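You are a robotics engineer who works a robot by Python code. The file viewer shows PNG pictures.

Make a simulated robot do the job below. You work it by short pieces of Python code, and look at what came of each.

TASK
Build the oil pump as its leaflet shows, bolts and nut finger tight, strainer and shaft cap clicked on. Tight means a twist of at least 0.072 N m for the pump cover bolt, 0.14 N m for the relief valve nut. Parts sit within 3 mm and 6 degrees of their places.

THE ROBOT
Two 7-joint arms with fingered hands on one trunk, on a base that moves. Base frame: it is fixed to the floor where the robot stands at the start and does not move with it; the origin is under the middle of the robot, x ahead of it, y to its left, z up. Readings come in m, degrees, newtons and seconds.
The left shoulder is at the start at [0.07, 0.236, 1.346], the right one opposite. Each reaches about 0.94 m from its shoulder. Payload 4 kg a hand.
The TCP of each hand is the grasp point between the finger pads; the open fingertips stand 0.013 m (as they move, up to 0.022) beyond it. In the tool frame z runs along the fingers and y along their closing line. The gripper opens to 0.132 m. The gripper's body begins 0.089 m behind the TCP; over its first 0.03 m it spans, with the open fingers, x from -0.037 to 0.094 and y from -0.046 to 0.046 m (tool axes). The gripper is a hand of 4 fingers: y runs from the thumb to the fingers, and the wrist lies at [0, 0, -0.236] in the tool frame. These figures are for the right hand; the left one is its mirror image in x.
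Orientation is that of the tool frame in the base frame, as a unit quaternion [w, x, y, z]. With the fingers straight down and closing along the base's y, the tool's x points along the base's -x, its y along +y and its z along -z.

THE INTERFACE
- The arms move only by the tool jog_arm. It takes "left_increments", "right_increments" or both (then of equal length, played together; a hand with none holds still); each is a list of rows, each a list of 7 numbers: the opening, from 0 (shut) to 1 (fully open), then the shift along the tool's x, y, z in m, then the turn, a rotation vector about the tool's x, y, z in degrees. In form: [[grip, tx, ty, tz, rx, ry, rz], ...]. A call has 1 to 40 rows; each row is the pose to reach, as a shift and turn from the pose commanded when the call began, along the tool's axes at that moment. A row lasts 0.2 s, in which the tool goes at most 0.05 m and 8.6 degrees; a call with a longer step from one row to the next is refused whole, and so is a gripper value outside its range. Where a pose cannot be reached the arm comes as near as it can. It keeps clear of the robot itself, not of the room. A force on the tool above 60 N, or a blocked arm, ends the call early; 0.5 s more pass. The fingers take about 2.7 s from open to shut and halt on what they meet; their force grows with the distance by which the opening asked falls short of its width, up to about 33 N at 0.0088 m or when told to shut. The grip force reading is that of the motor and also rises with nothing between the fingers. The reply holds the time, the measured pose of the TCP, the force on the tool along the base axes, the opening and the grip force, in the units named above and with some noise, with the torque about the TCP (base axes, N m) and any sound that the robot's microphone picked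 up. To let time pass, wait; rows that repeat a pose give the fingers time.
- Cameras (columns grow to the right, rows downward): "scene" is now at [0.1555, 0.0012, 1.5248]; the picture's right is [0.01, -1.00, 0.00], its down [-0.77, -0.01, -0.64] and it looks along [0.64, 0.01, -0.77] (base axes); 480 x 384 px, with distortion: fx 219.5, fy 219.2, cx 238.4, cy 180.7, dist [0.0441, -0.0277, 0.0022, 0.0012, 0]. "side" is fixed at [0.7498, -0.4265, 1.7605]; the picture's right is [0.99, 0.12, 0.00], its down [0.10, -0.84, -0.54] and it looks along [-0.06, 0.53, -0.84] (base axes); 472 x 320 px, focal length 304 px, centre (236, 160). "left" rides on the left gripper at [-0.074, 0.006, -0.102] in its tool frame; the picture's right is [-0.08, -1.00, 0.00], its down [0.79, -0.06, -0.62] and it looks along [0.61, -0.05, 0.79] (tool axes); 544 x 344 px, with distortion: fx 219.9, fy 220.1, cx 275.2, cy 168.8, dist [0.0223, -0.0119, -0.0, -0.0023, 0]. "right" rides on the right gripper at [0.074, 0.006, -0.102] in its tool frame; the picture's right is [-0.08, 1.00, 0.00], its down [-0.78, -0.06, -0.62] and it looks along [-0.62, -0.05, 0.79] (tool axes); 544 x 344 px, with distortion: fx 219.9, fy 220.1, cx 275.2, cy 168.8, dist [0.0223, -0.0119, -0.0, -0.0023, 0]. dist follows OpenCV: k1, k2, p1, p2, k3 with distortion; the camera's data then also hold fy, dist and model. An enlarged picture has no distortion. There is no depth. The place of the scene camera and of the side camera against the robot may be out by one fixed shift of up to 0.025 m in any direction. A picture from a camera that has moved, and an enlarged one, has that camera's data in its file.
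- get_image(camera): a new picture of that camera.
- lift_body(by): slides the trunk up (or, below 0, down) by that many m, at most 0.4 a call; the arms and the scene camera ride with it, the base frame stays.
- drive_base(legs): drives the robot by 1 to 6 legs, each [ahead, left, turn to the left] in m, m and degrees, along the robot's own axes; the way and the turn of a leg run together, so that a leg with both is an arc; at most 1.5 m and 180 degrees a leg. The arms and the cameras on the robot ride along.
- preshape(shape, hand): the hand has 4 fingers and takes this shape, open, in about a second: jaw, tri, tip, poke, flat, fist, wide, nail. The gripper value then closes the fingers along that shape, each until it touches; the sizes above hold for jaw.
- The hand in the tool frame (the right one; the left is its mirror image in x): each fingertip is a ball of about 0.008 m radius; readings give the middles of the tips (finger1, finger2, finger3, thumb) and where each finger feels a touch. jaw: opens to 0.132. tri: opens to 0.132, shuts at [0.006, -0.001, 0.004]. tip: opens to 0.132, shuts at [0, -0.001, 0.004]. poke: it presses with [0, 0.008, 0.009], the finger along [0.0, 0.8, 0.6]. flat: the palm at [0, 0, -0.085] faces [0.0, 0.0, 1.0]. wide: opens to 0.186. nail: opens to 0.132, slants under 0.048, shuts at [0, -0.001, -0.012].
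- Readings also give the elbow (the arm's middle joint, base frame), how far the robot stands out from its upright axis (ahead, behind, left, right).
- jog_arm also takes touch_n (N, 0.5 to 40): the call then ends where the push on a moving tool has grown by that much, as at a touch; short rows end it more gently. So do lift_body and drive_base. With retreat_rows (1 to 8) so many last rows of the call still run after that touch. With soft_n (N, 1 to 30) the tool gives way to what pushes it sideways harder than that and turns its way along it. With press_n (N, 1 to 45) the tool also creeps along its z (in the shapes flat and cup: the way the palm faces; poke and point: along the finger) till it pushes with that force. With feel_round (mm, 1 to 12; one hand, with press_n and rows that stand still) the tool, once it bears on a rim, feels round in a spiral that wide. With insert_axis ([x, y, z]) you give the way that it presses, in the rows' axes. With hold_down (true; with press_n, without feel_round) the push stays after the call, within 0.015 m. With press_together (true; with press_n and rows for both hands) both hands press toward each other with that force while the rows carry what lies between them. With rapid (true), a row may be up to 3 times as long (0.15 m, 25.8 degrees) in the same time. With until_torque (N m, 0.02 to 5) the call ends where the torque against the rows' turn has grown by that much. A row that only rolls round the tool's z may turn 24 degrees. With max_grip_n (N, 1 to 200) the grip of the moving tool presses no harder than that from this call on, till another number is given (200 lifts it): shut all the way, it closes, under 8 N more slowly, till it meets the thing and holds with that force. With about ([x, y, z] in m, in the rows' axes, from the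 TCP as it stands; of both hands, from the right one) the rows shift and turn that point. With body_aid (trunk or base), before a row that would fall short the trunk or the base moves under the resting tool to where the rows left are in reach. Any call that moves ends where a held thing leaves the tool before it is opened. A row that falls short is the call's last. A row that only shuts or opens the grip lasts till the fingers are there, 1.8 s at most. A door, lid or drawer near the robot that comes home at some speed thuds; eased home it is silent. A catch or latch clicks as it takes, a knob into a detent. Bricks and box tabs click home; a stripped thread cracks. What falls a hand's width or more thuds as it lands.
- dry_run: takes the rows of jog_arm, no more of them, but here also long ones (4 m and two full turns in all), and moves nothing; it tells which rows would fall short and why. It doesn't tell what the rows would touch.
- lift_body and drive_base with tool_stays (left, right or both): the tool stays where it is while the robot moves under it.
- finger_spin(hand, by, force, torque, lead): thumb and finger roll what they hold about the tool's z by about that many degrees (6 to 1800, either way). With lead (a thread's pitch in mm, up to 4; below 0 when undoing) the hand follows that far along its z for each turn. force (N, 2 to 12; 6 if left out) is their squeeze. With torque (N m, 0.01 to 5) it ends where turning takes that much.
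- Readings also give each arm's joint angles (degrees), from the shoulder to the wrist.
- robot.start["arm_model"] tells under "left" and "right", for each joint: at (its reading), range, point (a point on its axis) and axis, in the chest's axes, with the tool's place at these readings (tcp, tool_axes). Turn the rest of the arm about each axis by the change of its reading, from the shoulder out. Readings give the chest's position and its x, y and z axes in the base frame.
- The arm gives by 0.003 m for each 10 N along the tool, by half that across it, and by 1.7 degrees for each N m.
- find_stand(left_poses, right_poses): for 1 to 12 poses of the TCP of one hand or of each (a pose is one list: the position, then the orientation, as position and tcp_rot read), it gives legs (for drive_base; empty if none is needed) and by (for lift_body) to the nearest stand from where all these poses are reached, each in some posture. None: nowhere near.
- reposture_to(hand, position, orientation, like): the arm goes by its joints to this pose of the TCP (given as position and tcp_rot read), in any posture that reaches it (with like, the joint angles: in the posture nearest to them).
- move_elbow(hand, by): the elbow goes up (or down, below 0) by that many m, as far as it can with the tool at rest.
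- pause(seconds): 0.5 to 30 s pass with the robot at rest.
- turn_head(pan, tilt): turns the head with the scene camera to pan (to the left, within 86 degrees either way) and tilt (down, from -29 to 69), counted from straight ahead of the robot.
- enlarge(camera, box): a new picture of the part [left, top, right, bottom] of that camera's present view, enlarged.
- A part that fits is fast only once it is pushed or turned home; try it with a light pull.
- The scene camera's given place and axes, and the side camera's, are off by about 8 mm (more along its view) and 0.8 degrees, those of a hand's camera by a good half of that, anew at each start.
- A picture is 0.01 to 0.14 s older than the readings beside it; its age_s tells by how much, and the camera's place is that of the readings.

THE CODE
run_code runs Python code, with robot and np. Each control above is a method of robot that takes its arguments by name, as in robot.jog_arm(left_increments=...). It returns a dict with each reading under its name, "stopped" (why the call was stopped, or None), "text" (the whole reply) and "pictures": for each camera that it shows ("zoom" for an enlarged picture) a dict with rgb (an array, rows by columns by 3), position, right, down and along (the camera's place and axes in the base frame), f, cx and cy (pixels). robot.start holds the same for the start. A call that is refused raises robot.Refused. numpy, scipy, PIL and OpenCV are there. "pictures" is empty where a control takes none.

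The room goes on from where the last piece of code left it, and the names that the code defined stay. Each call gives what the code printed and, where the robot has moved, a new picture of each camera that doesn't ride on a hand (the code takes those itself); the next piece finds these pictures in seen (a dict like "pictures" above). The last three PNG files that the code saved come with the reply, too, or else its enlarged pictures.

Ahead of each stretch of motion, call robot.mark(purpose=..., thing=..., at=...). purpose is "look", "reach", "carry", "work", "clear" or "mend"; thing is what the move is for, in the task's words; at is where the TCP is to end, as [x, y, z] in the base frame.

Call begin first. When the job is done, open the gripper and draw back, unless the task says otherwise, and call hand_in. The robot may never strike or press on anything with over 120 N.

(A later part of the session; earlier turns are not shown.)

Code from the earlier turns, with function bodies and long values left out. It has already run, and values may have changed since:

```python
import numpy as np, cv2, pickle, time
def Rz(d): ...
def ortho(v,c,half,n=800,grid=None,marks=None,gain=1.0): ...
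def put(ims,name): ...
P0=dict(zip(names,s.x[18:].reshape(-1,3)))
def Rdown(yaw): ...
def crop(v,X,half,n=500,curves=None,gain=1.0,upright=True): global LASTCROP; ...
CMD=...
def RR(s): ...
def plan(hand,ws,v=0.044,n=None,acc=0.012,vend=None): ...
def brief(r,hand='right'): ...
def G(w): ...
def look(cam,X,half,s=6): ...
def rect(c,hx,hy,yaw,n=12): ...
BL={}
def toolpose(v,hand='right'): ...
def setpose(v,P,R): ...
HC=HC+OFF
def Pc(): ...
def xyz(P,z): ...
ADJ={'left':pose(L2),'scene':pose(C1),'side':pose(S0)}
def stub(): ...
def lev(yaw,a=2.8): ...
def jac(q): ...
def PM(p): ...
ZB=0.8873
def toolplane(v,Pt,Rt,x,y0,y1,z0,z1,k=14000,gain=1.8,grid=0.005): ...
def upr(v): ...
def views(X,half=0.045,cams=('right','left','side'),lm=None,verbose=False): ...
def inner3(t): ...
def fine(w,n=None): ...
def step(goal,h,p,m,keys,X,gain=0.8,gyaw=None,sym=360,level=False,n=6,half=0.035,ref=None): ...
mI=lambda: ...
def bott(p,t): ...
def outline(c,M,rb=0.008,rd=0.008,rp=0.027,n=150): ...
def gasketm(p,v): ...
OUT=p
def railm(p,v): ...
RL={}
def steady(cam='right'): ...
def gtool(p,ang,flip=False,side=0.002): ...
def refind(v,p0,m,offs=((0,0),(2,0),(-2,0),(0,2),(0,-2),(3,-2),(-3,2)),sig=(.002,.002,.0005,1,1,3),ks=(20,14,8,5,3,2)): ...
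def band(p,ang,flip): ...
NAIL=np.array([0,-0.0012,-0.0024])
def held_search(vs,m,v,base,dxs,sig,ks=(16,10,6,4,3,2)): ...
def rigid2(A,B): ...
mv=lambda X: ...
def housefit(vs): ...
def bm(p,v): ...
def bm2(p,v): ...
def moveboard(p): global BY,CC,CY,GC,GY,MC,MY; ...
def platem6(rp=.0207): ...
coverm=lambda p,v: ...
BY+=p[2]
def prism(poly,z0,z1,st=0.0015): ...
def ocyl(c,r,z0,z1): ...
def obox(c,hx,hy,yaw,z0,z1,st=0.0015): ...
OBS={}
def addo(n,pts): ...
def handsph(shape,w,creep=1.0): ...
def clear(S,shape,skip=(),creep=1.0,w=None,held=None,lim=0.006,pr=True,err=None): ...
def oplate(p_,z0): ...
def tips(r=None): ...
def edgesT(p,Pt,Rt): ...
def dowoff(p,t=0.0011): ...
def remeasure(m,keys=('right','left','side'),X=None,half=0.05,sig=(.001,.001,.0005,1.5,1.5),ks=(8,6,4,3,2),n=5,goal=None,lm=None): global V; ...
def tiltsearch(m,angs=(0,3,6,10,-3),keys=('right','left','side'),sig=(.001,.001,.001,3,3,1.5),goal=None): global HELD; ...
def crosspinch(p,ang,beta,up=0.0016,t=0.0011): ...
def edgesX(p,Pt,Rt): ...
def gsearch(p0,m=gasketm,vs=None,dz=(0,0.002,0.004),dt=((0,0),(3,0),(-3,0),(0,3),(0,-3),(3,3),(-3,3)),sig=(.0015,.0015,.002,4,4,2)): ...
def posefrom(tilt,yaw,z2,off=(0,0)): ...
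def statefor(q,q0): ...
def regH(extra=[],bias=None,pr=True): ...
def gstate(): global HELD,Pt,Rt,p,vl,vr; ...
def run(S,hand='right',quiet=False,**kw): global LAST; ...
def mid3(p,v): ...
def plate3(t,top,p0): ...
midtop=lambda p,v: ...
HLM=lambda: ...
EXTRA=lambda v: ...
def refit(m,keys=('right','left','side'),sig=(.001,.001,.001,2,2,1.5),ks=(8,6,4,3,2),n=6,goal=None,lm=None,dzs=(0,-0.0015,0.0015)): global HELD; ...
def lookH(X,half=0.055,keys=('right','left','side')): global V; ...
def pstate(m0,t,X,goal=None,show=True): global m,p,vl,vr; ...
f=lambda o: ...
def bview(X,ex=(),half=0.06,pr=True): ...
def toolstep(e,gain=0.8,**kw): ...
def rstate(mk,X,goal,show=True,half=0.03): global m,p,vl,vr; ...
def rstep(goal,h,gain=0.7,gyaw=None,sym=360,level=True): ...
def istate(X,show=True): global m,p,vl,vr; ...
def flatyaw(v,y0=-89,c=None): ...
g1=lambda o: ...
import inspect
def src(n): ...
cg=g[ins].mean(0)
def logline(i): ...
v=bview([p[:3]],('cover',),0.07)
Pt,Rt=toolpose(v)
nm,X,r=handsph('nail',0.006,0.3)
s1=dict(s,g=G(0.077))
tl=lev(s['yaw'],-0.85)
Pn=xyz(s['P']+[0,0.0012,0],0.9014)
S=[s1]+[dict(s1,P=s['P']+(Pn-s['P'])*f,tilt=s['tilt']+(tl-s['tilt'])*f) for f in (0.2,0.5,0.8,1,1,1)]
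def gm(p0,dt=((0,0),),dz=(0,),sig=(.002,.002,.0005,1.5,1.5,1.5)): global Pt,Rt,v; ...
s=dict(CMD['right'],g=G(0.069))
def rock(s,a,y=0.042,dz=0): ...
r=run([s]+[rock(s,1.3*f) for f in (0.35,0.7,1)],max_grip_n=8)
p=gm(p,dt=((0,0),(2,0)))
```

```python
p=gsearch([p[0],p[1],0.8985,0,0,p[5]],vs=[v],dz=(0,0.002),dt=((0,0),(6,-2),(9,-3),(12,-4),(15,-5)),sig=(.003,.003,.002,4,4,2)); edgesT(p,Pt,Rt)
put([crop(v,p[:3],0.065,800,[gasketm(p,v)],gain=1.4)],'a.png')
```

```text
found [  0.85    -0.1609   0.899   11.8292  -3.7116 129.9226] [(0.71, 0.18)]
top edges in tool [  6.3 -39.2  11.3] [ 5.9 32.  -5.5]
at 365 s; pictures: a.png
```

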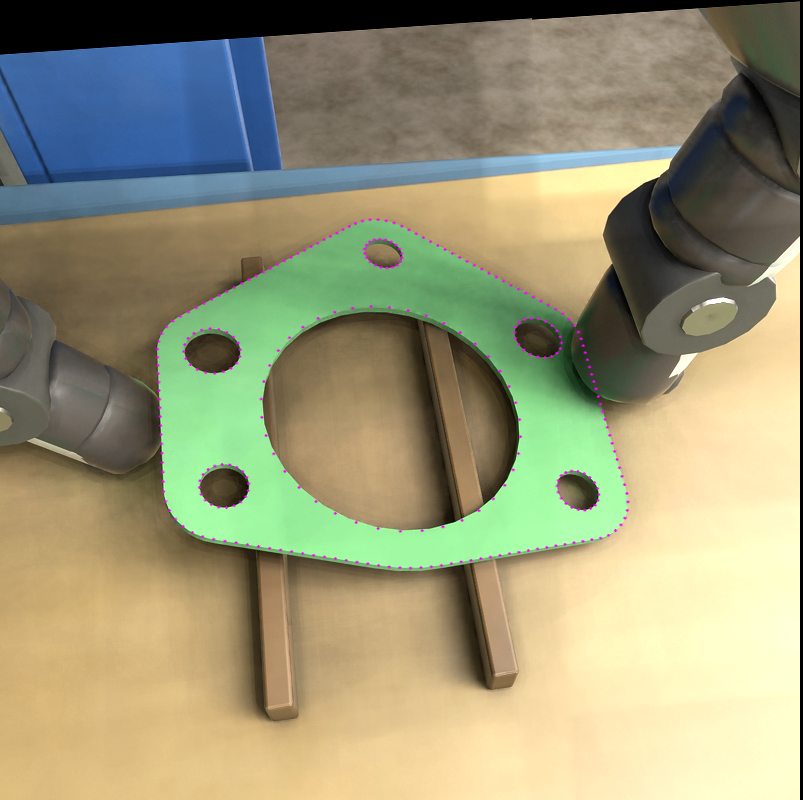

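```python
for i in list(range(105,112))+list(range(148,162)): logline(i)
for k,b in BL.items(): print(k,np.round(b,4))
vs=look('side',[[0.72,0.03,0.9]],0.17,4); setpose(vs,*ADJ['side'])
put([ortho(vs,[0.77,0.0,0.9],0.2,1000,grid=0.05,gain=1.2)],'a.png')
```

```text
105 t215 [834 305 951] y-56 cmd69.0 w69.3 gf0.1 Fz0 [43.4  5. ] [-43.8   3.2]  e held thing left the tool; th
106 t217 [803 300 961] y-56 cmd69.0 w69.2 gf0.1 Fz-0 [43.4  5. ] [-43.8   3.2]  
107 t219 [802 298 956] y-56 cmd69.0 w68.1 gf0.2 Fz2 [42.2  4.8] [-43.8   3.2]  [-, [04., 42.9, 14.], -, -] ommanded pose now lies on the 
108 t223 [826 311 941] y30 cmd81.0 w79.7 gf0.1 Fz-0 [48.1  4.5] [-50.6   3.8]  
109 t224 [827 312 939] y30 cmd65.5 w66.2 gf0.1 Fz-0 [39.6  5.8] [-42.7   4.8]  
110 t226 [825 312 941] y30 cmd75.0 w74.0 gf0.1 Fz-1 [45.1  4.6] [-46.3   4.3]  
111 t227 [829 312 942] y31 cmd75.0 w74.2 gf0.0 Fz0 [45.1  4.6] [-46.3   4.3]  
148 t313 [ 830  307 1004] y96 cmd26.0 w24.8 gf0.1 Fz0 [ 20.2 -10.9] [-21.8 -13.6]  
149 t318 [ 844 -215  898] y63 cmd27.0 w24.8 gf0.0 Fz0 [ 20.2 -10.9] [-21.8 -13.6]  
150 t319 [ 843 -216  889] y63 cmd27.0 w24.8 gf0.0 Fz0 [ 20.2 -10.9] [-21.8 -13.6]  
151 t320 [ 844 -215  885] y63 cmd27.0 w24.8 gf0.1 Fz1 [ 20.2 -10.9] [-21.8 -13.6]  
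152 t323 [ 842 -214  886] y63 cmd0.0 w0.0 gf5.4 Fz4 [  7.  -12.1] [ -6.9 -13. ]  [[23.1, 95.2, 00.9], -, [-23.1, 94.4, 01.4], -] e held thing left the tool; th
153 t324 [ 849 -217  886] y63 cmd28.0 w26.6 gf0.0 Fz-0 [22.4 -9.6] [-23.1 -13.2]  
154 t326 [ 850 -218  884] y63 cmd28.0 w28.2 gf0.1 Fz3 [ 22.1 -10.3] [-23.1 -13.2]  [-, -, -, [-00.6, -23.4, -03.2]] 
155 t327 [ 850 -216  885] y63 cmd0.0 w12.2 gf5.3 Fz3 [ 12.9 -10.4] [-17.8 -11.6]  [-, [00.9, 08.9, -02.6], -, [02.8, -16.2, -03.1]] 
156 t329 [ 850 -215  926] y63 cmd0.0 w11.4 gf3.6 Fz-0 [ 12.9 -10.3] [-18.2 -13. ]  [-, [04.3, 07., -02.9], -, [06.5, -11.8, -04.5]] 
157 t332 [ 859 -176  901] y26 cmd0.0 w11.4 gf2.9 Fz0 [ 12.9 -10.3] [-18.2 -13. ]  [-, [04.2, 07.4, -03.4], -, [06.2, -12.8, -04.1]] 
158 t333 [ 859 -178  893] y26 cmd0.0 w11.4 gf2.9 Fz-1 [ 12.9 -10.3] [-18.2 -13. ]  [-, [03.4, 07.6, -02.9], -, [06.5, -12.2, -04.3]] 
159 t335 [ 860 -177  922] y26 cmd25.0 w24.9 gf0.0 Fz0 [ 20.4 -10.3] [-22.2 -12.9]  
160 t339 [ 851 -152  904] y-16 cmd84.0 w83.1 gf0.0 Fz0 [49.   5.2] [-51.9   3.1]  
161 t341 [ 851 -152  902] y-16 cmd76.0 w75.6 gf0.0 Fz-0 [45.4  4.8] [-48.8   2.9]  
d1 [0.7346 0.1121 0.9    0.0103]
d2 [0.719  0.0617 0.9003 0.0104]
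b1 [0.7031 0.0107 0.9024 0.0094]
b2 [ 0.6874 -0.0396  0.9026  0.0094]
b3 [ 0.6718 -0.09    0.9027  0.0094]
spring [0.6377 0.0146 0.897  0.0117]
shaft [0.7502 0.1626 0.9085 0.0127]
at 365 s; pictures: a.png
```

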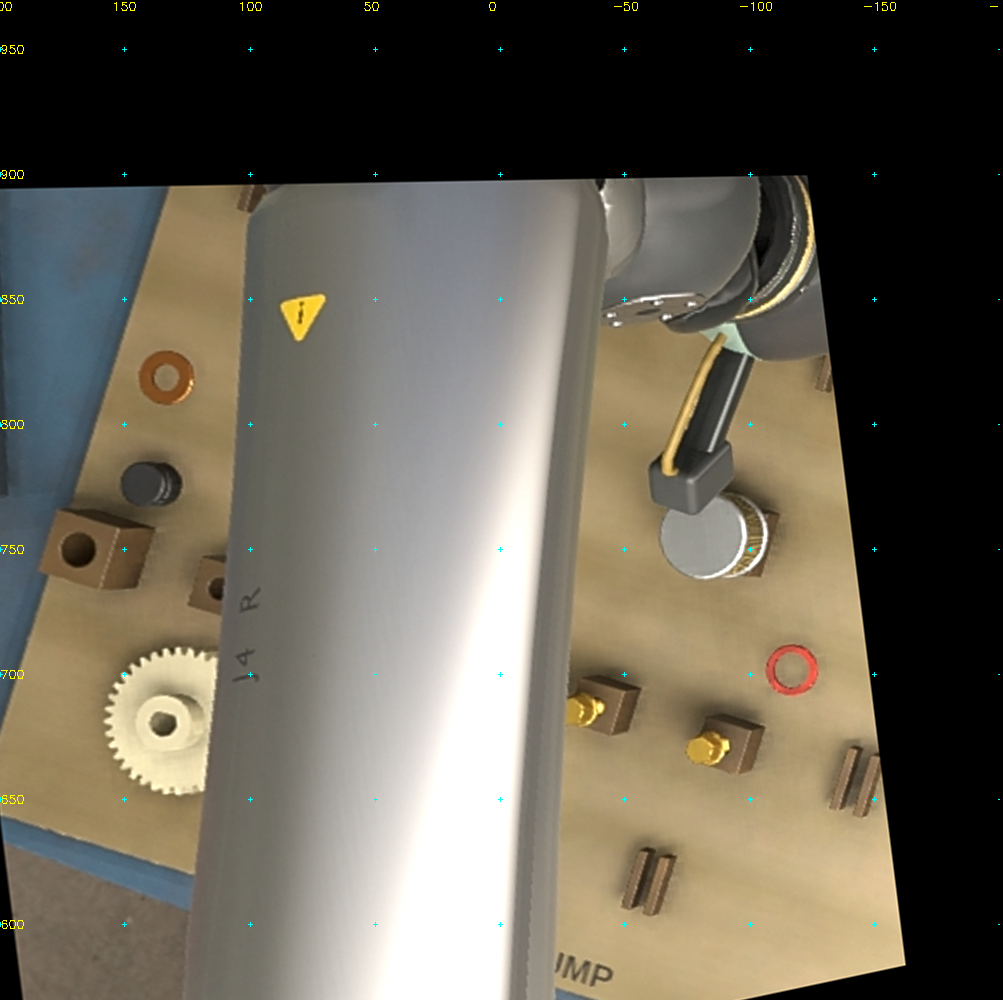

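```python
robot.mark(purpose='mend',thing='gasket',at=[0.855,-0.159,0.902])
s=CMD['right']; s1=dict(s,g=G(0.082))
r=run([dict(s1,P=s['P']+[0,0,z*0.001],tilt=s['tilt']+(lev(s['yaw'],0.3)-s['tilt'])*f) for z,f in ((0.5,0),(1.5,0.2),(3,0.5),(4.5,0.8),(5.5,1))],quiet=True)
r=robot.preshape(shape='nail',hand='right'); CMD['right']['g']=1.0
r=run([dict(CMD['right'],g=G(0.064))]*2); tips()
p=gm([0.850,-0.161,0.8965,0,0,130],sig=(.003,.003,.0004,.5,.5,2))
put([crop(v,p[:3],0.065,1000,[gasketm(p,v)],gain=1.5)],'a.png')
```

```text
t370.2 right pos [ 0.8526 -0.1574  0.9076] d [-2.3  0.8 -1.1] yaw -16.1 tilt [ 0.1 -0.1] F [-0.4, -0.5, 0.4] T [0.01, 0.01, 0.0] w 0.0647 gf 0.0 q [  88   46 -107   60  -72    8   31]  
   | left_mean force: [0.04, 0.07, -0.18]
   | right_mean force: [0.04, -0.07, 0.02]
   | right joints allow a turn about the tool's z of: [150.0, -220.0]
tips [[98.7, -8.4], [39.7, 0.3], [99.9, -10.2], [-40.8, -1.1]]
reg [(0.44, 0.22)] ERR [-1.1  0.5 -1.7] vs reading [ 1.2 -0.3 -0.6]
found [  0.8501  -0.1604   0.8966   0.0925  -0.0352 129.9791] [(0.7, 0.16)]
top edges in tool [  5.  -39.3  10.4] [ 4.6 33.9 10.4]
cg in tool [-1.25   -4.5315 10.4189] from B2 [7.5515 8.6052 1.6589]
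at 370 s; pictures: scene, side, a.png
```

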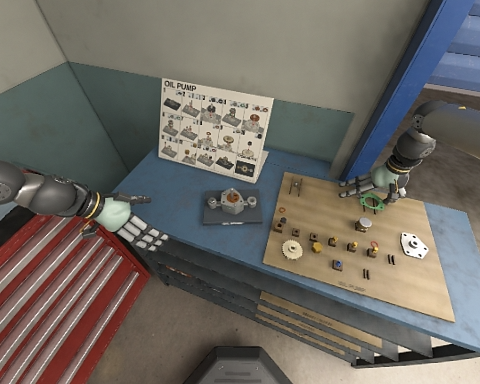

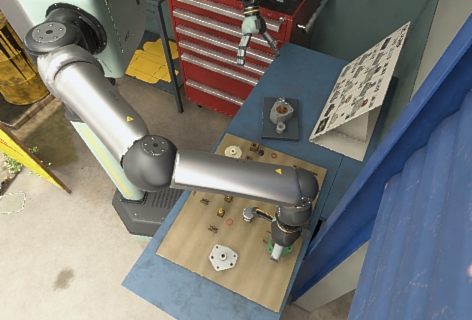

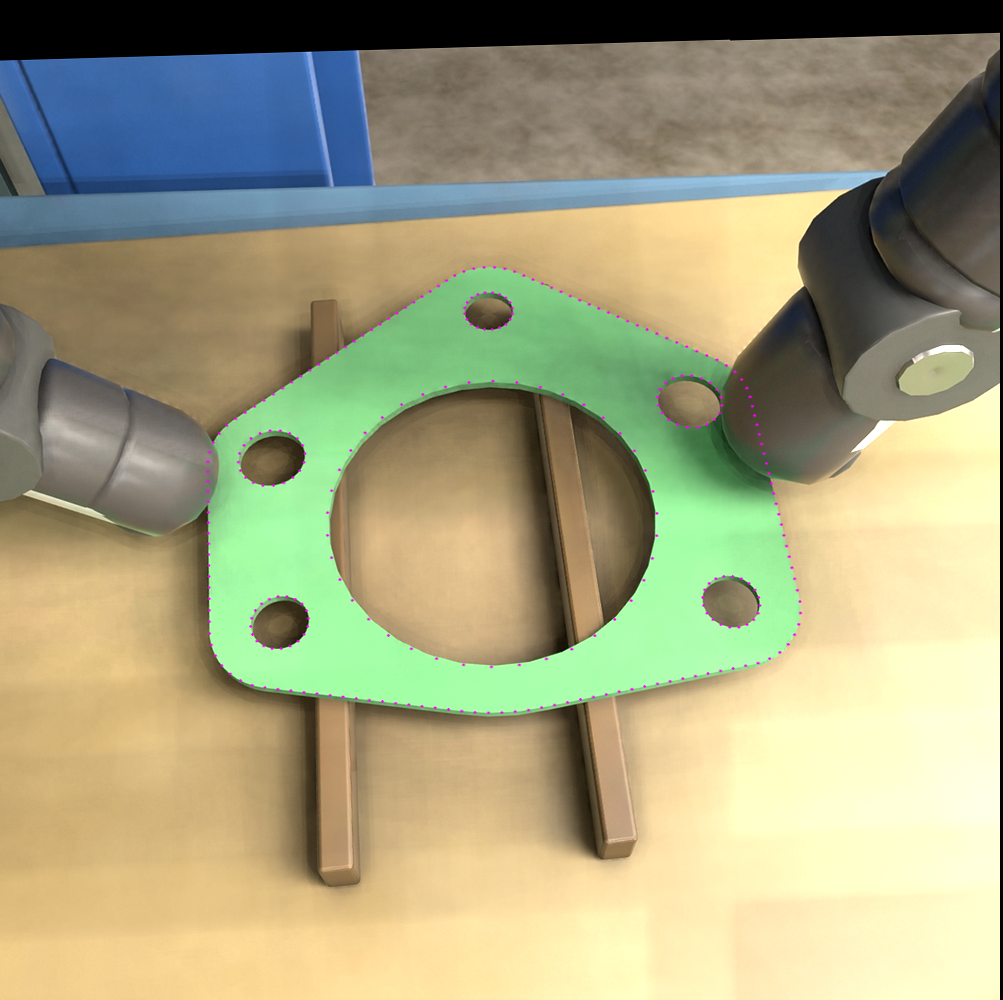

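```python
a=toolplane(v,Pt,Rt,0.005,0.025,0.065,-0.020,0.020,k=16000,gain=2.2); b=toolplane(v,Pt,Rt,0.005,-0.070,-0.025,-0.020,0.020,k=16000,gain=2.2)
put([b,a],'a.png')
vs=look('side',[Pt],0.07,6); put([vs['rgb']],'b.png'); print(vs['rgb'].shape)
vc=look('scene',[Pt],0.08,6); put([vc['rgb']],'c.png')
```

```text
(318, 324, 3)
at 370 s; pictures: a.png, b.png, c.png
```

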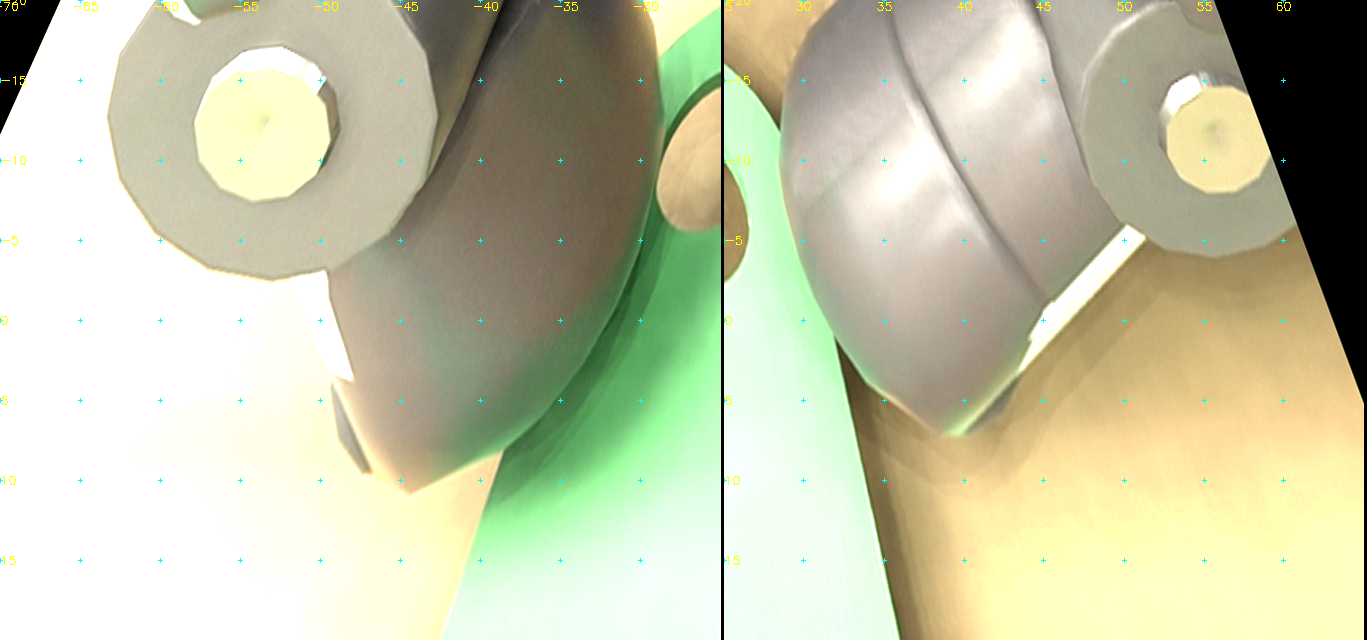

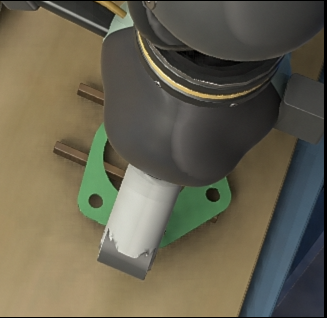

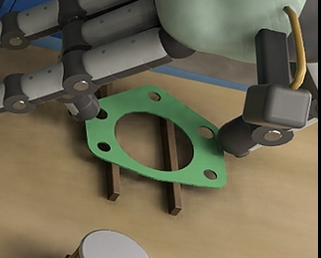

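```python
s=CMD['right']; d=RR(s)@[-0.0004,-0.0009,0]; s1=dict(s,g=G(0.0608))
r=run([dict(s1,P=s['P']+d*min(1,f*2)+[0,0,-0.0058*f]) for f in (0.1,0.3,0.55,0.8,0.95,1,1,1)],max_grip_n=3.5); tips()
p=gm(p,sig=(.002,.002,.0006,1.5,1.5,2))
a=toolplane(v,Pt,Rt,0.005,0.025,0.065,-0.020,0.020,k=16000,gain=1.8); b=toolplane(v,Pt,Rt,0.005,-0.070,-0.025,-0.020,0.020,k=16000,gain=1.8)
put([b,a],'a.png')
```

```text
t372.3 right pos [ 0.8556 -0.1575  0.9019] d [ 0.6  1.7 -1. ] yaw -16.1 tilt [ 0.1 -0.1] F [0.1, 0.2, 0.5] T [-0.01, 0.0, 0.01] w 0.06 gf 0.8 q [  87   46 -107   59  -72    8   31]  
   | left_mean force: [0.28, -0.38, 0.03]
   | right_mean force: [0.07, -0.53, 1.55]
   | right_touch: [-, [-0.0014, 0.0345, 0.0057], -, [-0.002, -0.0393, 0.0056]]
   | right joints allow a turn about the tool's z of: [150.0, -220.0]
tips [[92.9, -4.4], [35.4, -2.7], [94.4, -5.4], [-37.5, -3.6]]
reg [(0.48, 0.26)] ERR [-0.4  1.1 -1.3] vs reading [-0.9 -0.5 -0.3]
found [  0.8497  -0.16     0.8966   0.2946  -0.0461 130.079 ] [(0.62, 0.13)]
top edges in tool [  6.4 -39.    5. ] [ 6.1 34.2  4.8]
cg in tool [ 0.1335 -4.184   4.9733] from B2 [7.0466 8.8782 1.6583]
at 372 s; pictures: scene, side, a.png
```

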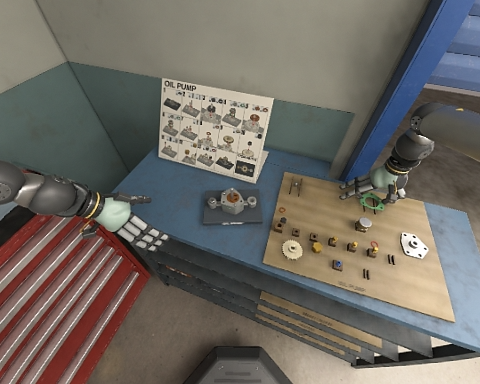

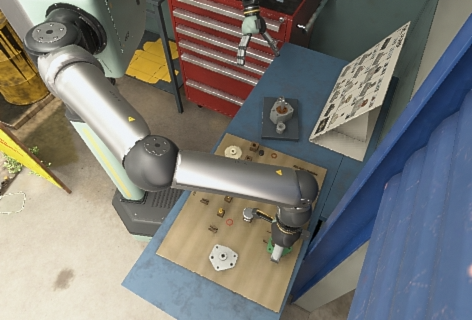

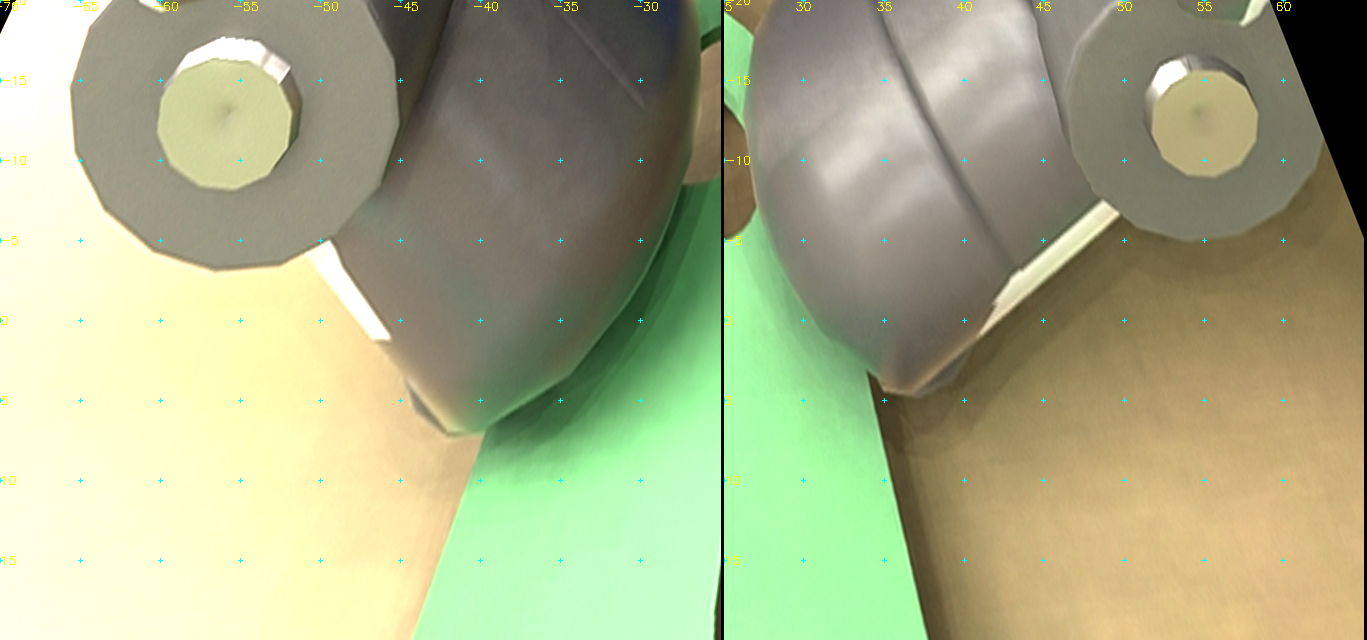

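```python
s=CMD['right']
S=[dict(s,P=s['P']+[0,0,-z*0.001]) for z in (0.8,1.6,2.2,2.2)]; S+=[dict(S[-1],g=G(0.054))]
r=run(S,max_grip_n=3.5); tips()
p=gm(p,sig=(.002,.002,.0008,1.5,1.5,2))
a=toolplane(v,Pt,Rt,0.005,0.020,0.060,-0.020,0.020,k=16000,gain=1.8); b=toolplane(v,Pt,Rt,0.005,-0.065,-0.020,-0.020,0.020,k=16000,gain=1.8)
put([b,a],'a.png')
```

```text
t373.9 right pos [ 0.8556 -0.1588  0.9021] d [0.6 0.4 1.4] yaw -16.1 tilt [ 0.1 -0.1] F [0.0, -0.4, 2.4] T [0.07, 0.02, -0.01] w 0.059 gf 3.4 q [  87   46 -107   59  -72    8   31]  
   | left_mean force: [-0.24, 0.07, -0.22]
   | right_mean force: [-0.59, 0.7, 3.14]
   | right_touch: [-, [-0.0013, 0.0357, 0.0051], -, [-0.0021, -0.0378, 0.0054]]
   | right joints allow a turn about the tool's z of: [150.0, -220.0]
tips [[97.4, -6.7], [37.3, -2.8], [96.4, -6.3], [-37.9, -5.3]]
reg [(0.43, 0.22)] ERR [-0.6  0.4  0.1] vs reading [-1.1  0.  -1.4]
found [  0.8498  -0.1603   0.8966   0.1338   0.0247 130.1084] [(0.61, 0.13)]
top edges in tool [  6.2 -38.5   4.1] [ 6.  34.7  4.2]
cg in tool [-0.0257 -3.7217  4.1811] from B2 [7.1992 8.6034 1.6409]
at 374 s; pictures: scene, side, a.png
```

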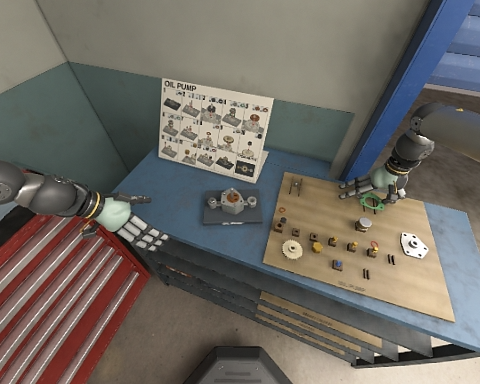

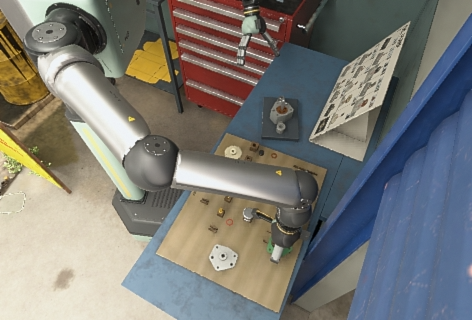

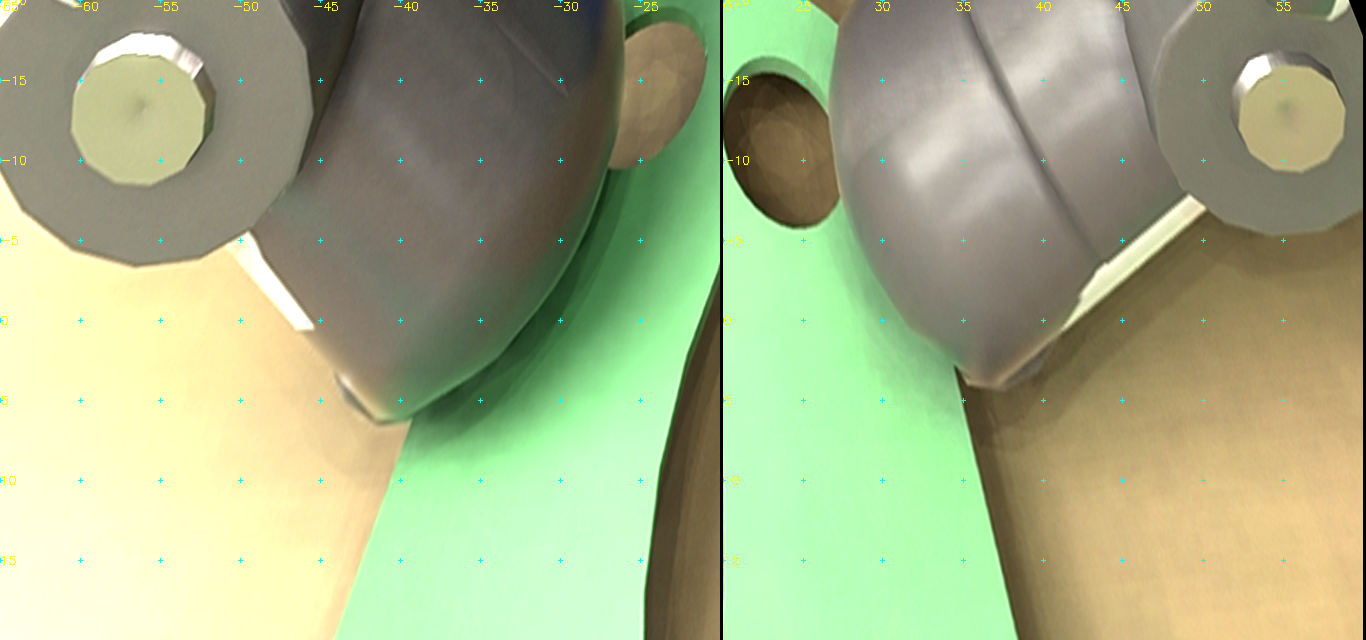

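```python
s=CMD['right']; robot.mark(purpose='carry',thing='gasket',at=[HC[0],HC[1],0.945])
r=run([dict(s,P=s['P']+[0,0,z*0.001]) for z in (0.7,2,3.8,5.6,7,7.5)]); tips()
p=gm(p,dz=(0,0.002,0.004,0.006),dt=((0,0),(3,0),(-3,0)),sig=(.002,.002,.001,2,2,2))
```

```text
t375.6 right pos [ 0.8555 -0.1588  0.9069] d [0. 0. 0.] yaw -16.1 tilt [ 0.1 -0.1] F [0.1, -0.1, -0.4] T [0.02, 0.02, 0.0] w 0.0556 gf 3.4 q [  87   46 -107   59  -72    8   31] STOP: stopped in row 6 (right hand): the held thing left the tool; the commanded pose is now the measured one
   | right joints allow a turn about the tool's z of: [150.0, -220.0]
   | stopped in row 6 (right hand): the held thing left the tool; the commanded pose is now the measured one
tips [[97.4, -6.7], [33.0, -4.7], [98.8, -9.0], [-34.8, -6.5]]
reg [(0.47, 0.28)] ERR [-0.1 -0.5 -0.3] vs reading [-0.1 -0.5 -0.3]
found [  0.8501  -0.1642   0.8965   0.053   -0.1035 131.56  ] [(0.62, 0.14)]
top edges in tool [  5.  -41.8  10.1] [ 6.6 31.3 10.2]
cg in tool [-0.3799 -6.9297 10.1473] from B2 [8.7084 5.1526 1.5462]
at 376 s; pictures: scene, side, a.png
```

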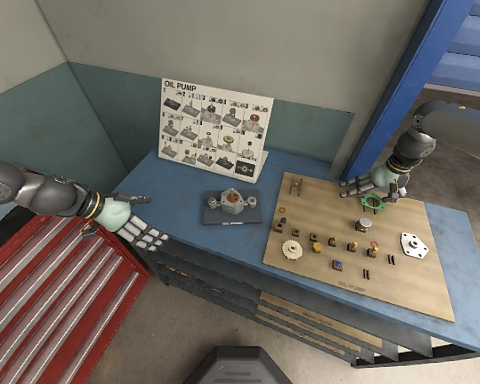

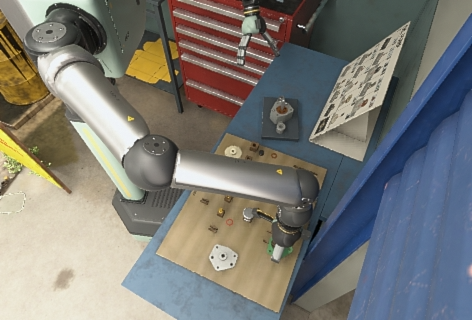

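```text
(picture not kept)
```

```python
CB=(BL['d1'][:3]+BL['d2'][:3])/2; RB=Rz(BY); tb=lambda X:(np.asarray(X)[...,:3]-CB)@RB*1000
for k in ('nut','gear','cap','b1','blk_shaft','blk_d1','blk_d2','blk_b1','spring','wash'):
    D=tb(OBS[k].data); print(k,np.round(D.min(0),1),np.round(D.max(0),1))
vc=look('scene',[CB],0.12,6); setpose(vc,*ADJ['scene'])
put([crop(vc,CB,0.12,1000,[OBS[k].data[::7] for k in ('nut','gear','blk_d1','blk_d2')],gain=1.3)],'a.png')
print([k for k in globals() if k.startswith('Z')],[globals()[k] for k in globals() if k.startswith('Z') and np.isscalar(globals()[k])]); print(NAIL)
```

```text
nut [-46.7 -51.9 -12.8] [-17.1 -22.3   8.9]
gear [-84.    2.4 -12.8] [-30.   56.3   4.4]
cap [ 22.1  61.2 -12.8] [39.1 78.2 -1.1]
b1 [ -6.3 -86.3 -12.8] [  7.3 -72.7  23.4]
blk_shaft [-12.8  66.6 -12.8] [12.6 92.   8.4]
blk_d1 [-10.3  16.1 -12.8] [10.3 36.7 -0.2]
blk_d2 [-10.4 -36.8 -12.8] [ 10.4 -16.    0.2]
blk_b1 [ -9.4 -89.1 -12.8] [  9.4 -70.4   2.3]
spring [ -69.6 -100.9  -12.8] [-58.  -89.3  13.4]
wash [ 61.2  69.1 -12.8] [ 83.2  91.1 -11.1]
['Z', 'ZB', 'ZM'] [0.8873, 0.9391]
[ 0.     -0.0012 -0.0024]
at 376 s; pictures: a.png
```

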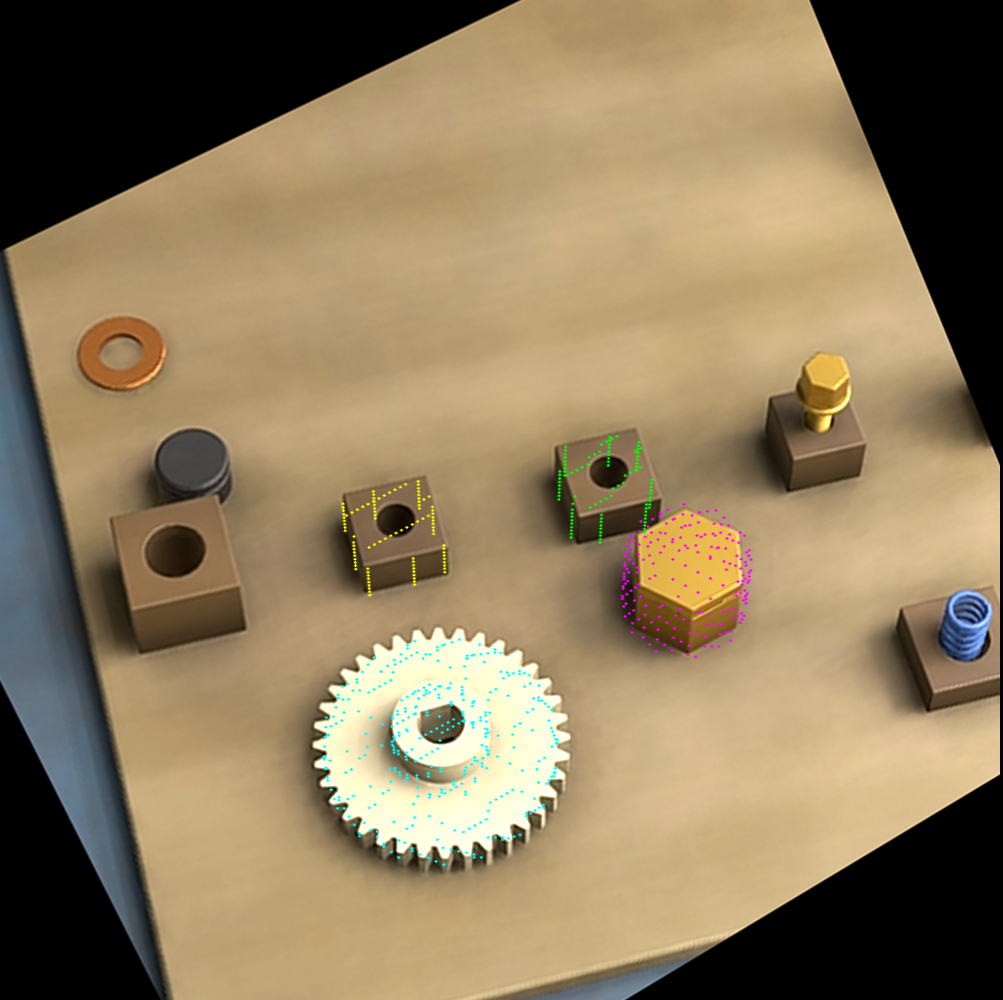

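```python
def gpts(q): return np.vstack([outline(q[:3],PM(q),*OUT,n=120)[0]])
def gpose(u,w,yaw,z=0.9013):
    c=CB+RB@[u,w,0]; M=Rz(yaw); P=c-M@[*cg,0]; return np.r_[P[:2],z,0,0,yaw]
res=[]
for u in (0.002,0.004,0.006):
  for w in (-0.004,-0.002,0,0.002):
    for dy in (0,4,8,12):
        q=gpose(u,w,BY+180-303.5+dy+360)
        dn=OBS['nut'].query(gpts(q))[0].min()
        yw,tl,X,wd=gtool(q,123.5,True,side=0); cw=q[:3]+PM(q)@[*cg,0]; R=Rdown(yw); X=X+R[:,0]*((cw-X)@R[:,0])
        o=clear([dict(P=X+[0,0,0.004],yaw=yw,tilt=np.zeros(3),g=G(w_)) for w_ in (0.079,0.069)],'tip',skip=('gB',),creep=0.6,pr=False,lim=0.012,err=np.zeros(3))
        k=min(o,key=lambda k:o[k][0]); res.append((min(dn,o[k][0]),u,w,dy,dn,k,o[k][0],yw))
for x in sorted(res,key=lambda x:-x[0])[:8]: print(np.round(np.array(x[:3])*1000,1),x[3],round(x[4]*1000,1),x[5],round(x[6]*1000,1),round(x[7],1))
print(band(p,303.5,False),band(p,303.5,True))
```

```text
[ 0.9  6.  -4. ] 4 0.9 ('gear', 'idle') 3.2 76.7
[ 0.9  2.  -2. ] 8 0.9 ('gear', 'finger') 4.6 80.7
[ 0.9  6.  -2. ] 8 0.9 ('gear', 'idle') 5.3 80.7
[ 0.9  4.  -2. ] 8 0.9 ('gear', 'finger') 5.2 80.7
[ 0.8  2.  -2. ] 4 0.8 ('gear', 'finger') 1.5 76.7
[ 0.8  6.  -4. ] 0 0.8 ('gear', 'idle') 1.4 72.7
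[ 0.8  4.  -2. ] 4 0.8 ('gear', 'finger') 2.2 76.7
[0.7 6.  0. ] 4 0.7 ('gear', 'finger') 1.3 76.7
(np.float64(-14.939909108747116), array([ 0.053 , -0.1035, -0.0001]), array([ 0.8561, -0.1347,  0.8965]), np.float64(0.015043934862725514)) (np.float64(165.06009089125288), array([ 0.053 , -0.1035, -0.0001]), array([ 0.8561, -0.1347,  0.8965]), np.float64(0.015043934862725514))
at 376 s; pictures: none, as the robot has not moved
```

```python
res=[]
NC=np.array(P0['nut'][:2])
for u in (0.004,0.006,0.007):
  for w in (-0.002,0,0.002,0.004,0.006):
    for dy in (-8,-4,0,4,8,12,16,20):
        q=gpose(u,w,BY+180-303.5+dy+360)
        dn=np.linalg.norm(gpts(q)[:,:2]-NC,axis=1).min()-0.0135
        yw,tl,X,wd=gtool(q,123.5,True,side=0); cw=q[:3]+PM(q)@[*cg,0]; R=Rdown(yw); X=X+R[:,0]*((cw-X)@R[:,0]+0.0)
        o=clear([dict(P=X+[0,0,0.004],yaw=yw,tilt=np.zeros(3),g=G(w_)) for w_ in (0.079,0.069)],'tip',skip=('gB',),creep=0.5,pr=False,lim=0.012,err=np.zeros(3))
        k=min(o,key=lambda k:o[k][0]); res.append((min(dn,o[k][0]),u,w,dy,dn,k,o[k][0],yw))
for x in sorted(res,key=lambda x:-x[0])[:10]: print(np.round(np.array(x[:3])*1000,1),x[3],round(x[4]*1000,1),x[5],round(x[6]*1000,1),round(x[7],1))
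print(P0['nut'],tb(P0['nut']))
```

```text
[1.6 7.  6. ] 20 1.6 ('nut', 'finger') 2.3 92.7
[1.5 7.  6. ] 12 1.5 ('gear', 'finger') 2.6 84.7
[1.3 7.  6. ] 16 1.3 ('gear', 'finger') 5.7 88.7
[1. 6. 6.] 12 1.0 ('gear', 'finger') 2.2 84.7
[0.9 6.  6. ] 20 0.9 ('nut', 'finger') 2.7 92.7
[0.7 6.  6. ] 16 0.7 ('gear', 'finger') 5.3 88.7
[0.5 7.  4. ] 8 0.5 ('gear', 'finger') 1.3 80.7
[0.2 7.  4. ] 20 0.2 ('nut', 'finger') 0.5 92.7
[-0.  7.  4.] 12 -0.0 ('gear', 'finger') 4.3 84.7
[-0.  6.  4.] 8 -0.0 ('gear', 'finger') 0.9 80.7
[0.6853 0.061  0.9089] [-31.8971 -37.0873   8.7704]
at 376 s; pictures: none, as the robot has not moved
```

```python
CA=(RL['A1'][:3]+RL['A2'][:3])/2; ta=lambda X:(np.asarray(X)[...,:3]-CA)@RB*1000
vc=look('scene',[CA],0.08,6); setpose(vc,*ADJ['scene'])
vs=look('side',[CA],0.08,6); setpose(vs,*ADJ['side'])
L=lambda w:np.array([xyz(CA,ZB)+RB@[u,w,0] for u in np.linspace(-0.06,0.06,25)])
cv=[L(0.0435),OBS['pist'].data[::9],rect(RL['A1'][:3],RL['A1'][3],RL['A1'][4],BY,14),rect(RL['A2'][:3],RL['A2'][3],RL['A2'][4],BY,14)]
put([crop(vc,CA,0.07,700,cv,gain=1.3),crop(vs,CA,0.07,700,cv,gain=1.3)],'a.png')
D=ta(OBS['pist'].data); print(D.min(0),D.max(0),RL['A1'],RL['A2'])
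```

```text
[-3.2532 -3.9884 -6.821 ] [9.1372 8.4019 7.879 ] [0.9165 0.0639 0.8944 0.0412 0.0014] [0.9263 0.0945 0.8938 0.0412 0.0016]
at 376 s; pictures: a.png
```

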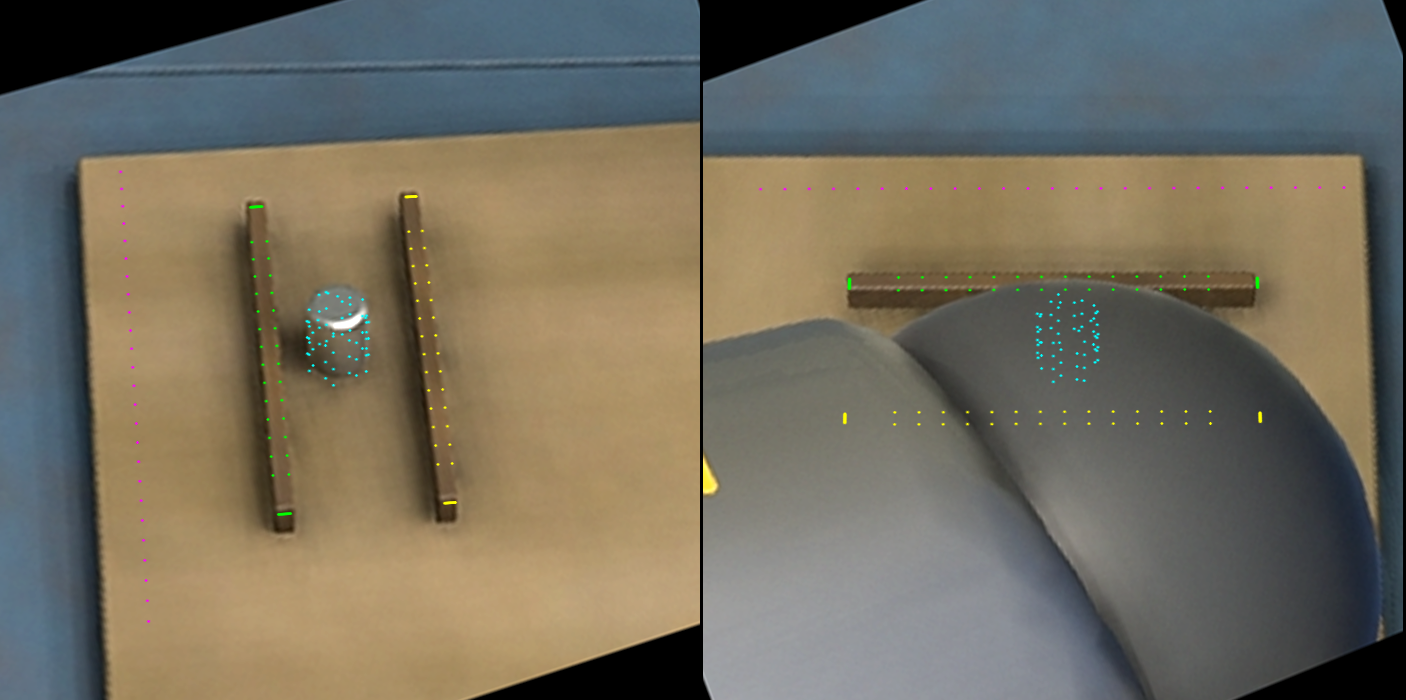

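```python
yw,tl0,Xb,wb=band(p,303.5,False); tl=lev(yw,1.5)
robot.mark(purpose='mend',thing='gasket',at=[float(Xb[0]),float(Xb[1]),0.891])
Pg=Xb-RR(dict(yaw=yw,tilt=tl))@[0,-0.0015,-0.0055]-np.array([-0.0005,0.0003,-0.0003])
s=CMD['right']
S=plan('right',[dict(P=s['P']*[0.6,0.6,1]+Pg*[0.4,0.4,0]+[0,0,0.002],g=G(0.034),b=0.006),dict(P=xyz(Pg,0.904),yaw=yw,tilt=tl,g=G(0.024),b=0.005),dict(P=Pg+[0,0,0.005],g=G(0.024))],v=0.006,acc=0.002)
S=[dict(x,g=G(0.024)) for x in S]
clear(S,'nail',skip=('gB',),creep=0.0,w=0.024)
r=run(S); tips()
p=gm(p,sig=(.002,.002,.0005,1,1,2)); Xb=band(p,303.5,False)[2]; print('band middle in tool',(Xb-Pt)@Rt*1000)
put([crop(v,p[:3],0.065,900,[gasketm(p,v)],gain=1.4)],'a.png')
```

```text
clearance: railB2/thumb 5.7 @9.0 | rows 9
t378.9 right pos [ 0.8582 -0.1327  0.8969] d [1.2 0.7 0.6] yaw -15.1 tilt [ 1.3 -0.4] F [0.6, 0.5, -0.8] T [0.04, 0.02, 0.01] w 0.0242 gf 0.0 q [  86   45 -106   60  -71    8   32]  
   | right joints allow a turn about the tool's z of: [150.0, -220.0]
tips [[103.7, -11.9], [20.1, -11.5], [100.7, -10.6], [-22.5, -13.3]]
reg [(0.28, 0.25)] ERR [ 0.9  0.1 -0.6] vs reading [-0.3 -0.6 -1.1]
found [  0.8502  -0.1641   0.8966   0.1062   0.0239 131.7697] [(0.62, 0.14)]
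top edges in tool [  1.3 -67.4  -2.6] [ 1.7  5.8 -0.8]
cg in tool [ -4.6199 -32.5462  -1.6993] from B2 [8.7273 5.2243 1.7165]
band middle in tool [ 1.4629 -1.7297 -0.9514]
at 379 s; pictures: scene, side, a.png
```

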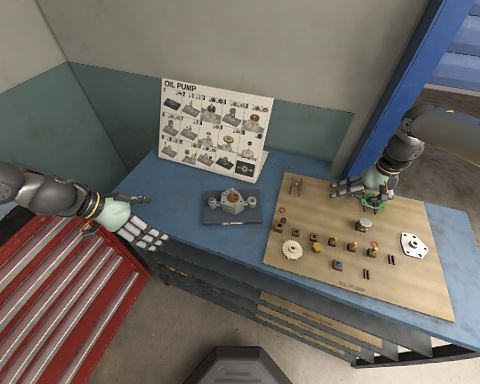

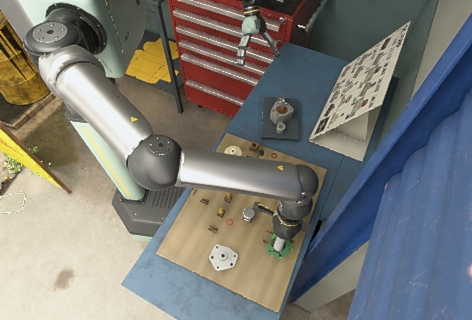

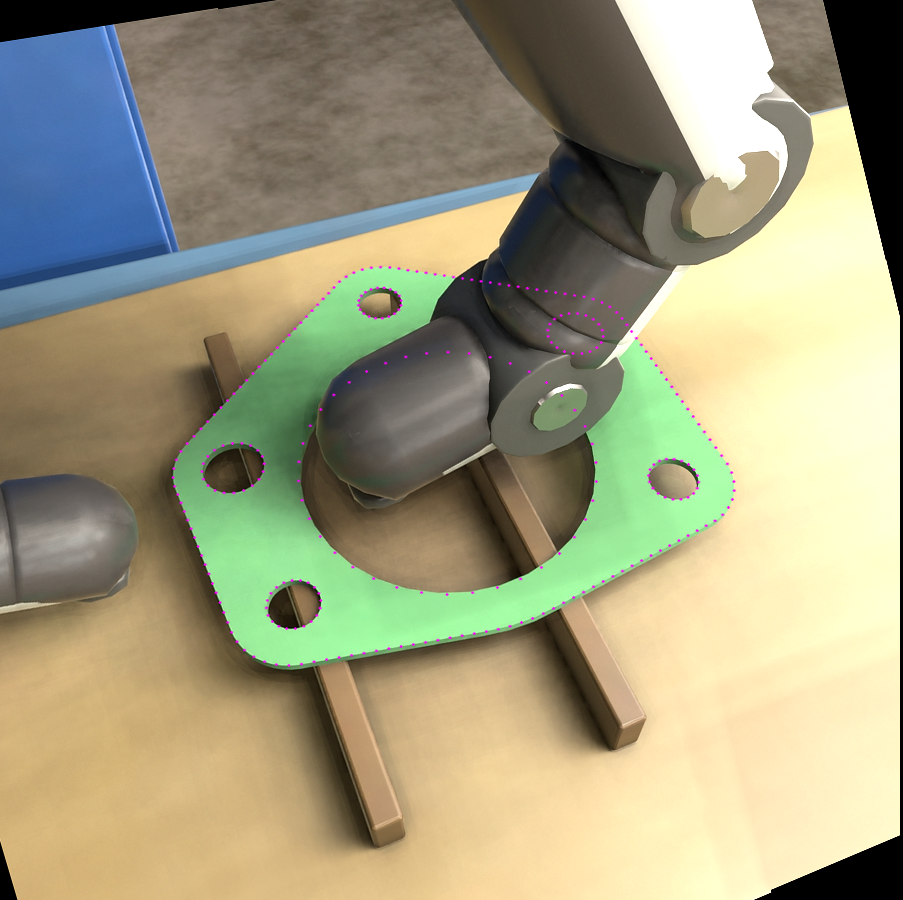

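```python
r=fine(dict(P=Pc()+[0,0,-0.0048])); brief(r)
p=gm(p,sig=(.001,.001,.0003,.5,.5,1)); Xb=band(p,303.5,False)[2]; bt=(Xb-Pt)@Rt*1000; print('band middle in tool',bt)
if -6.7<bt[2]<-4.8:
    r=run([dict(CMD['right'],g=0.0)],max_grip_n=4); tips()
    p=gm(p,dt=((0,0),(-3,0)),sig=(.002,.002,.001,2,2,2)); Xb=band(p,303.5,False)[2]; print('band middle in tool',(Xb-Pt)@Rt*1000)
put([crop(v,p[:3],0.065,900,[gasketm(p,v)],gain=1.4)],'a.png')
```

```text
t380.6 right pos [ 0.8574 -0.1324  0.8911] d [ 0.4  1.  -0.4] yaw -15.1 tilt [ 1.3 -0.4] F [-0.4, -0.3, 0.9] T [0.01, 0.01, 0.0] w 0.0242 gf 0.2 q [  85   45 -106   60  -71    8   32]  
   | right joints allow a turn about the tool's z of: [150.0, -220.0]
reg [(0.37, 0.3)] ERR [-0.1 -0.  -0.6] vs reading [-0.5 -1.1 -0.2]
found [  0.85    -0.1647   0.8963   0.2518  -0.1322 131.5586] [(0.64, 0.15)]
top edges in tool [  0.3 -67.5  -7.2] [ 0.7  5.6 -5.4]
cg in tool [ -5.6526 -32.6708  -6.343 ] from B2 [8.7155 4.5749 1.3987]
band middle in tool [ 0.447  -1.8571 -5.6189]
t382.1 right pos [ 0.8569 -0.1325  0.8915] d [-0.1  0.9 -0. ] yaw -15.1 tilt [ 1.3 -0.4] F [0.5, -0.4, 1.2] T [-0.02, 0.03, 0.02] w 0.0072 gf 4.2 q [  85   45 -106   60  -71    8   32]  
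   | left_mean force: [-0.07, -0.11, -0.27]
   | right_mean force: [-0.13, -0.08, 0.57]
   | right_touch: [-, [0.0005, 0.0053, -0.0048], -, [-0.0001, -0.01, -0.0046]]
   | right joints allow a turn about the tool's z of: [150.0, -220.0]
tips [[96.1, -6.5], [9.6, -11.0], [94.1, -5.7], [-14.5, -12.4]]
reg [(0.36, 0.39)] ERR [-0.7  0.  -0.3] vs reading [-0.6 -0.9 -0.2]
found [  0.8495  -0.1653   0.8964   0.2327  -0.1375 131.1098] [(0.61, 0.13)]
top edges in tool [  0.3 -68.1  -6.8] [ 0.   5.1 -5.1]
cg in tool [ -5.9527 -33.3061  -6.0163] from B2 [8.4444 3.8219 1.4587]
band middle in tool [-0.1038 -2.4437 -5.2987]
at 382 s; pictures: scene, side, a.png
```

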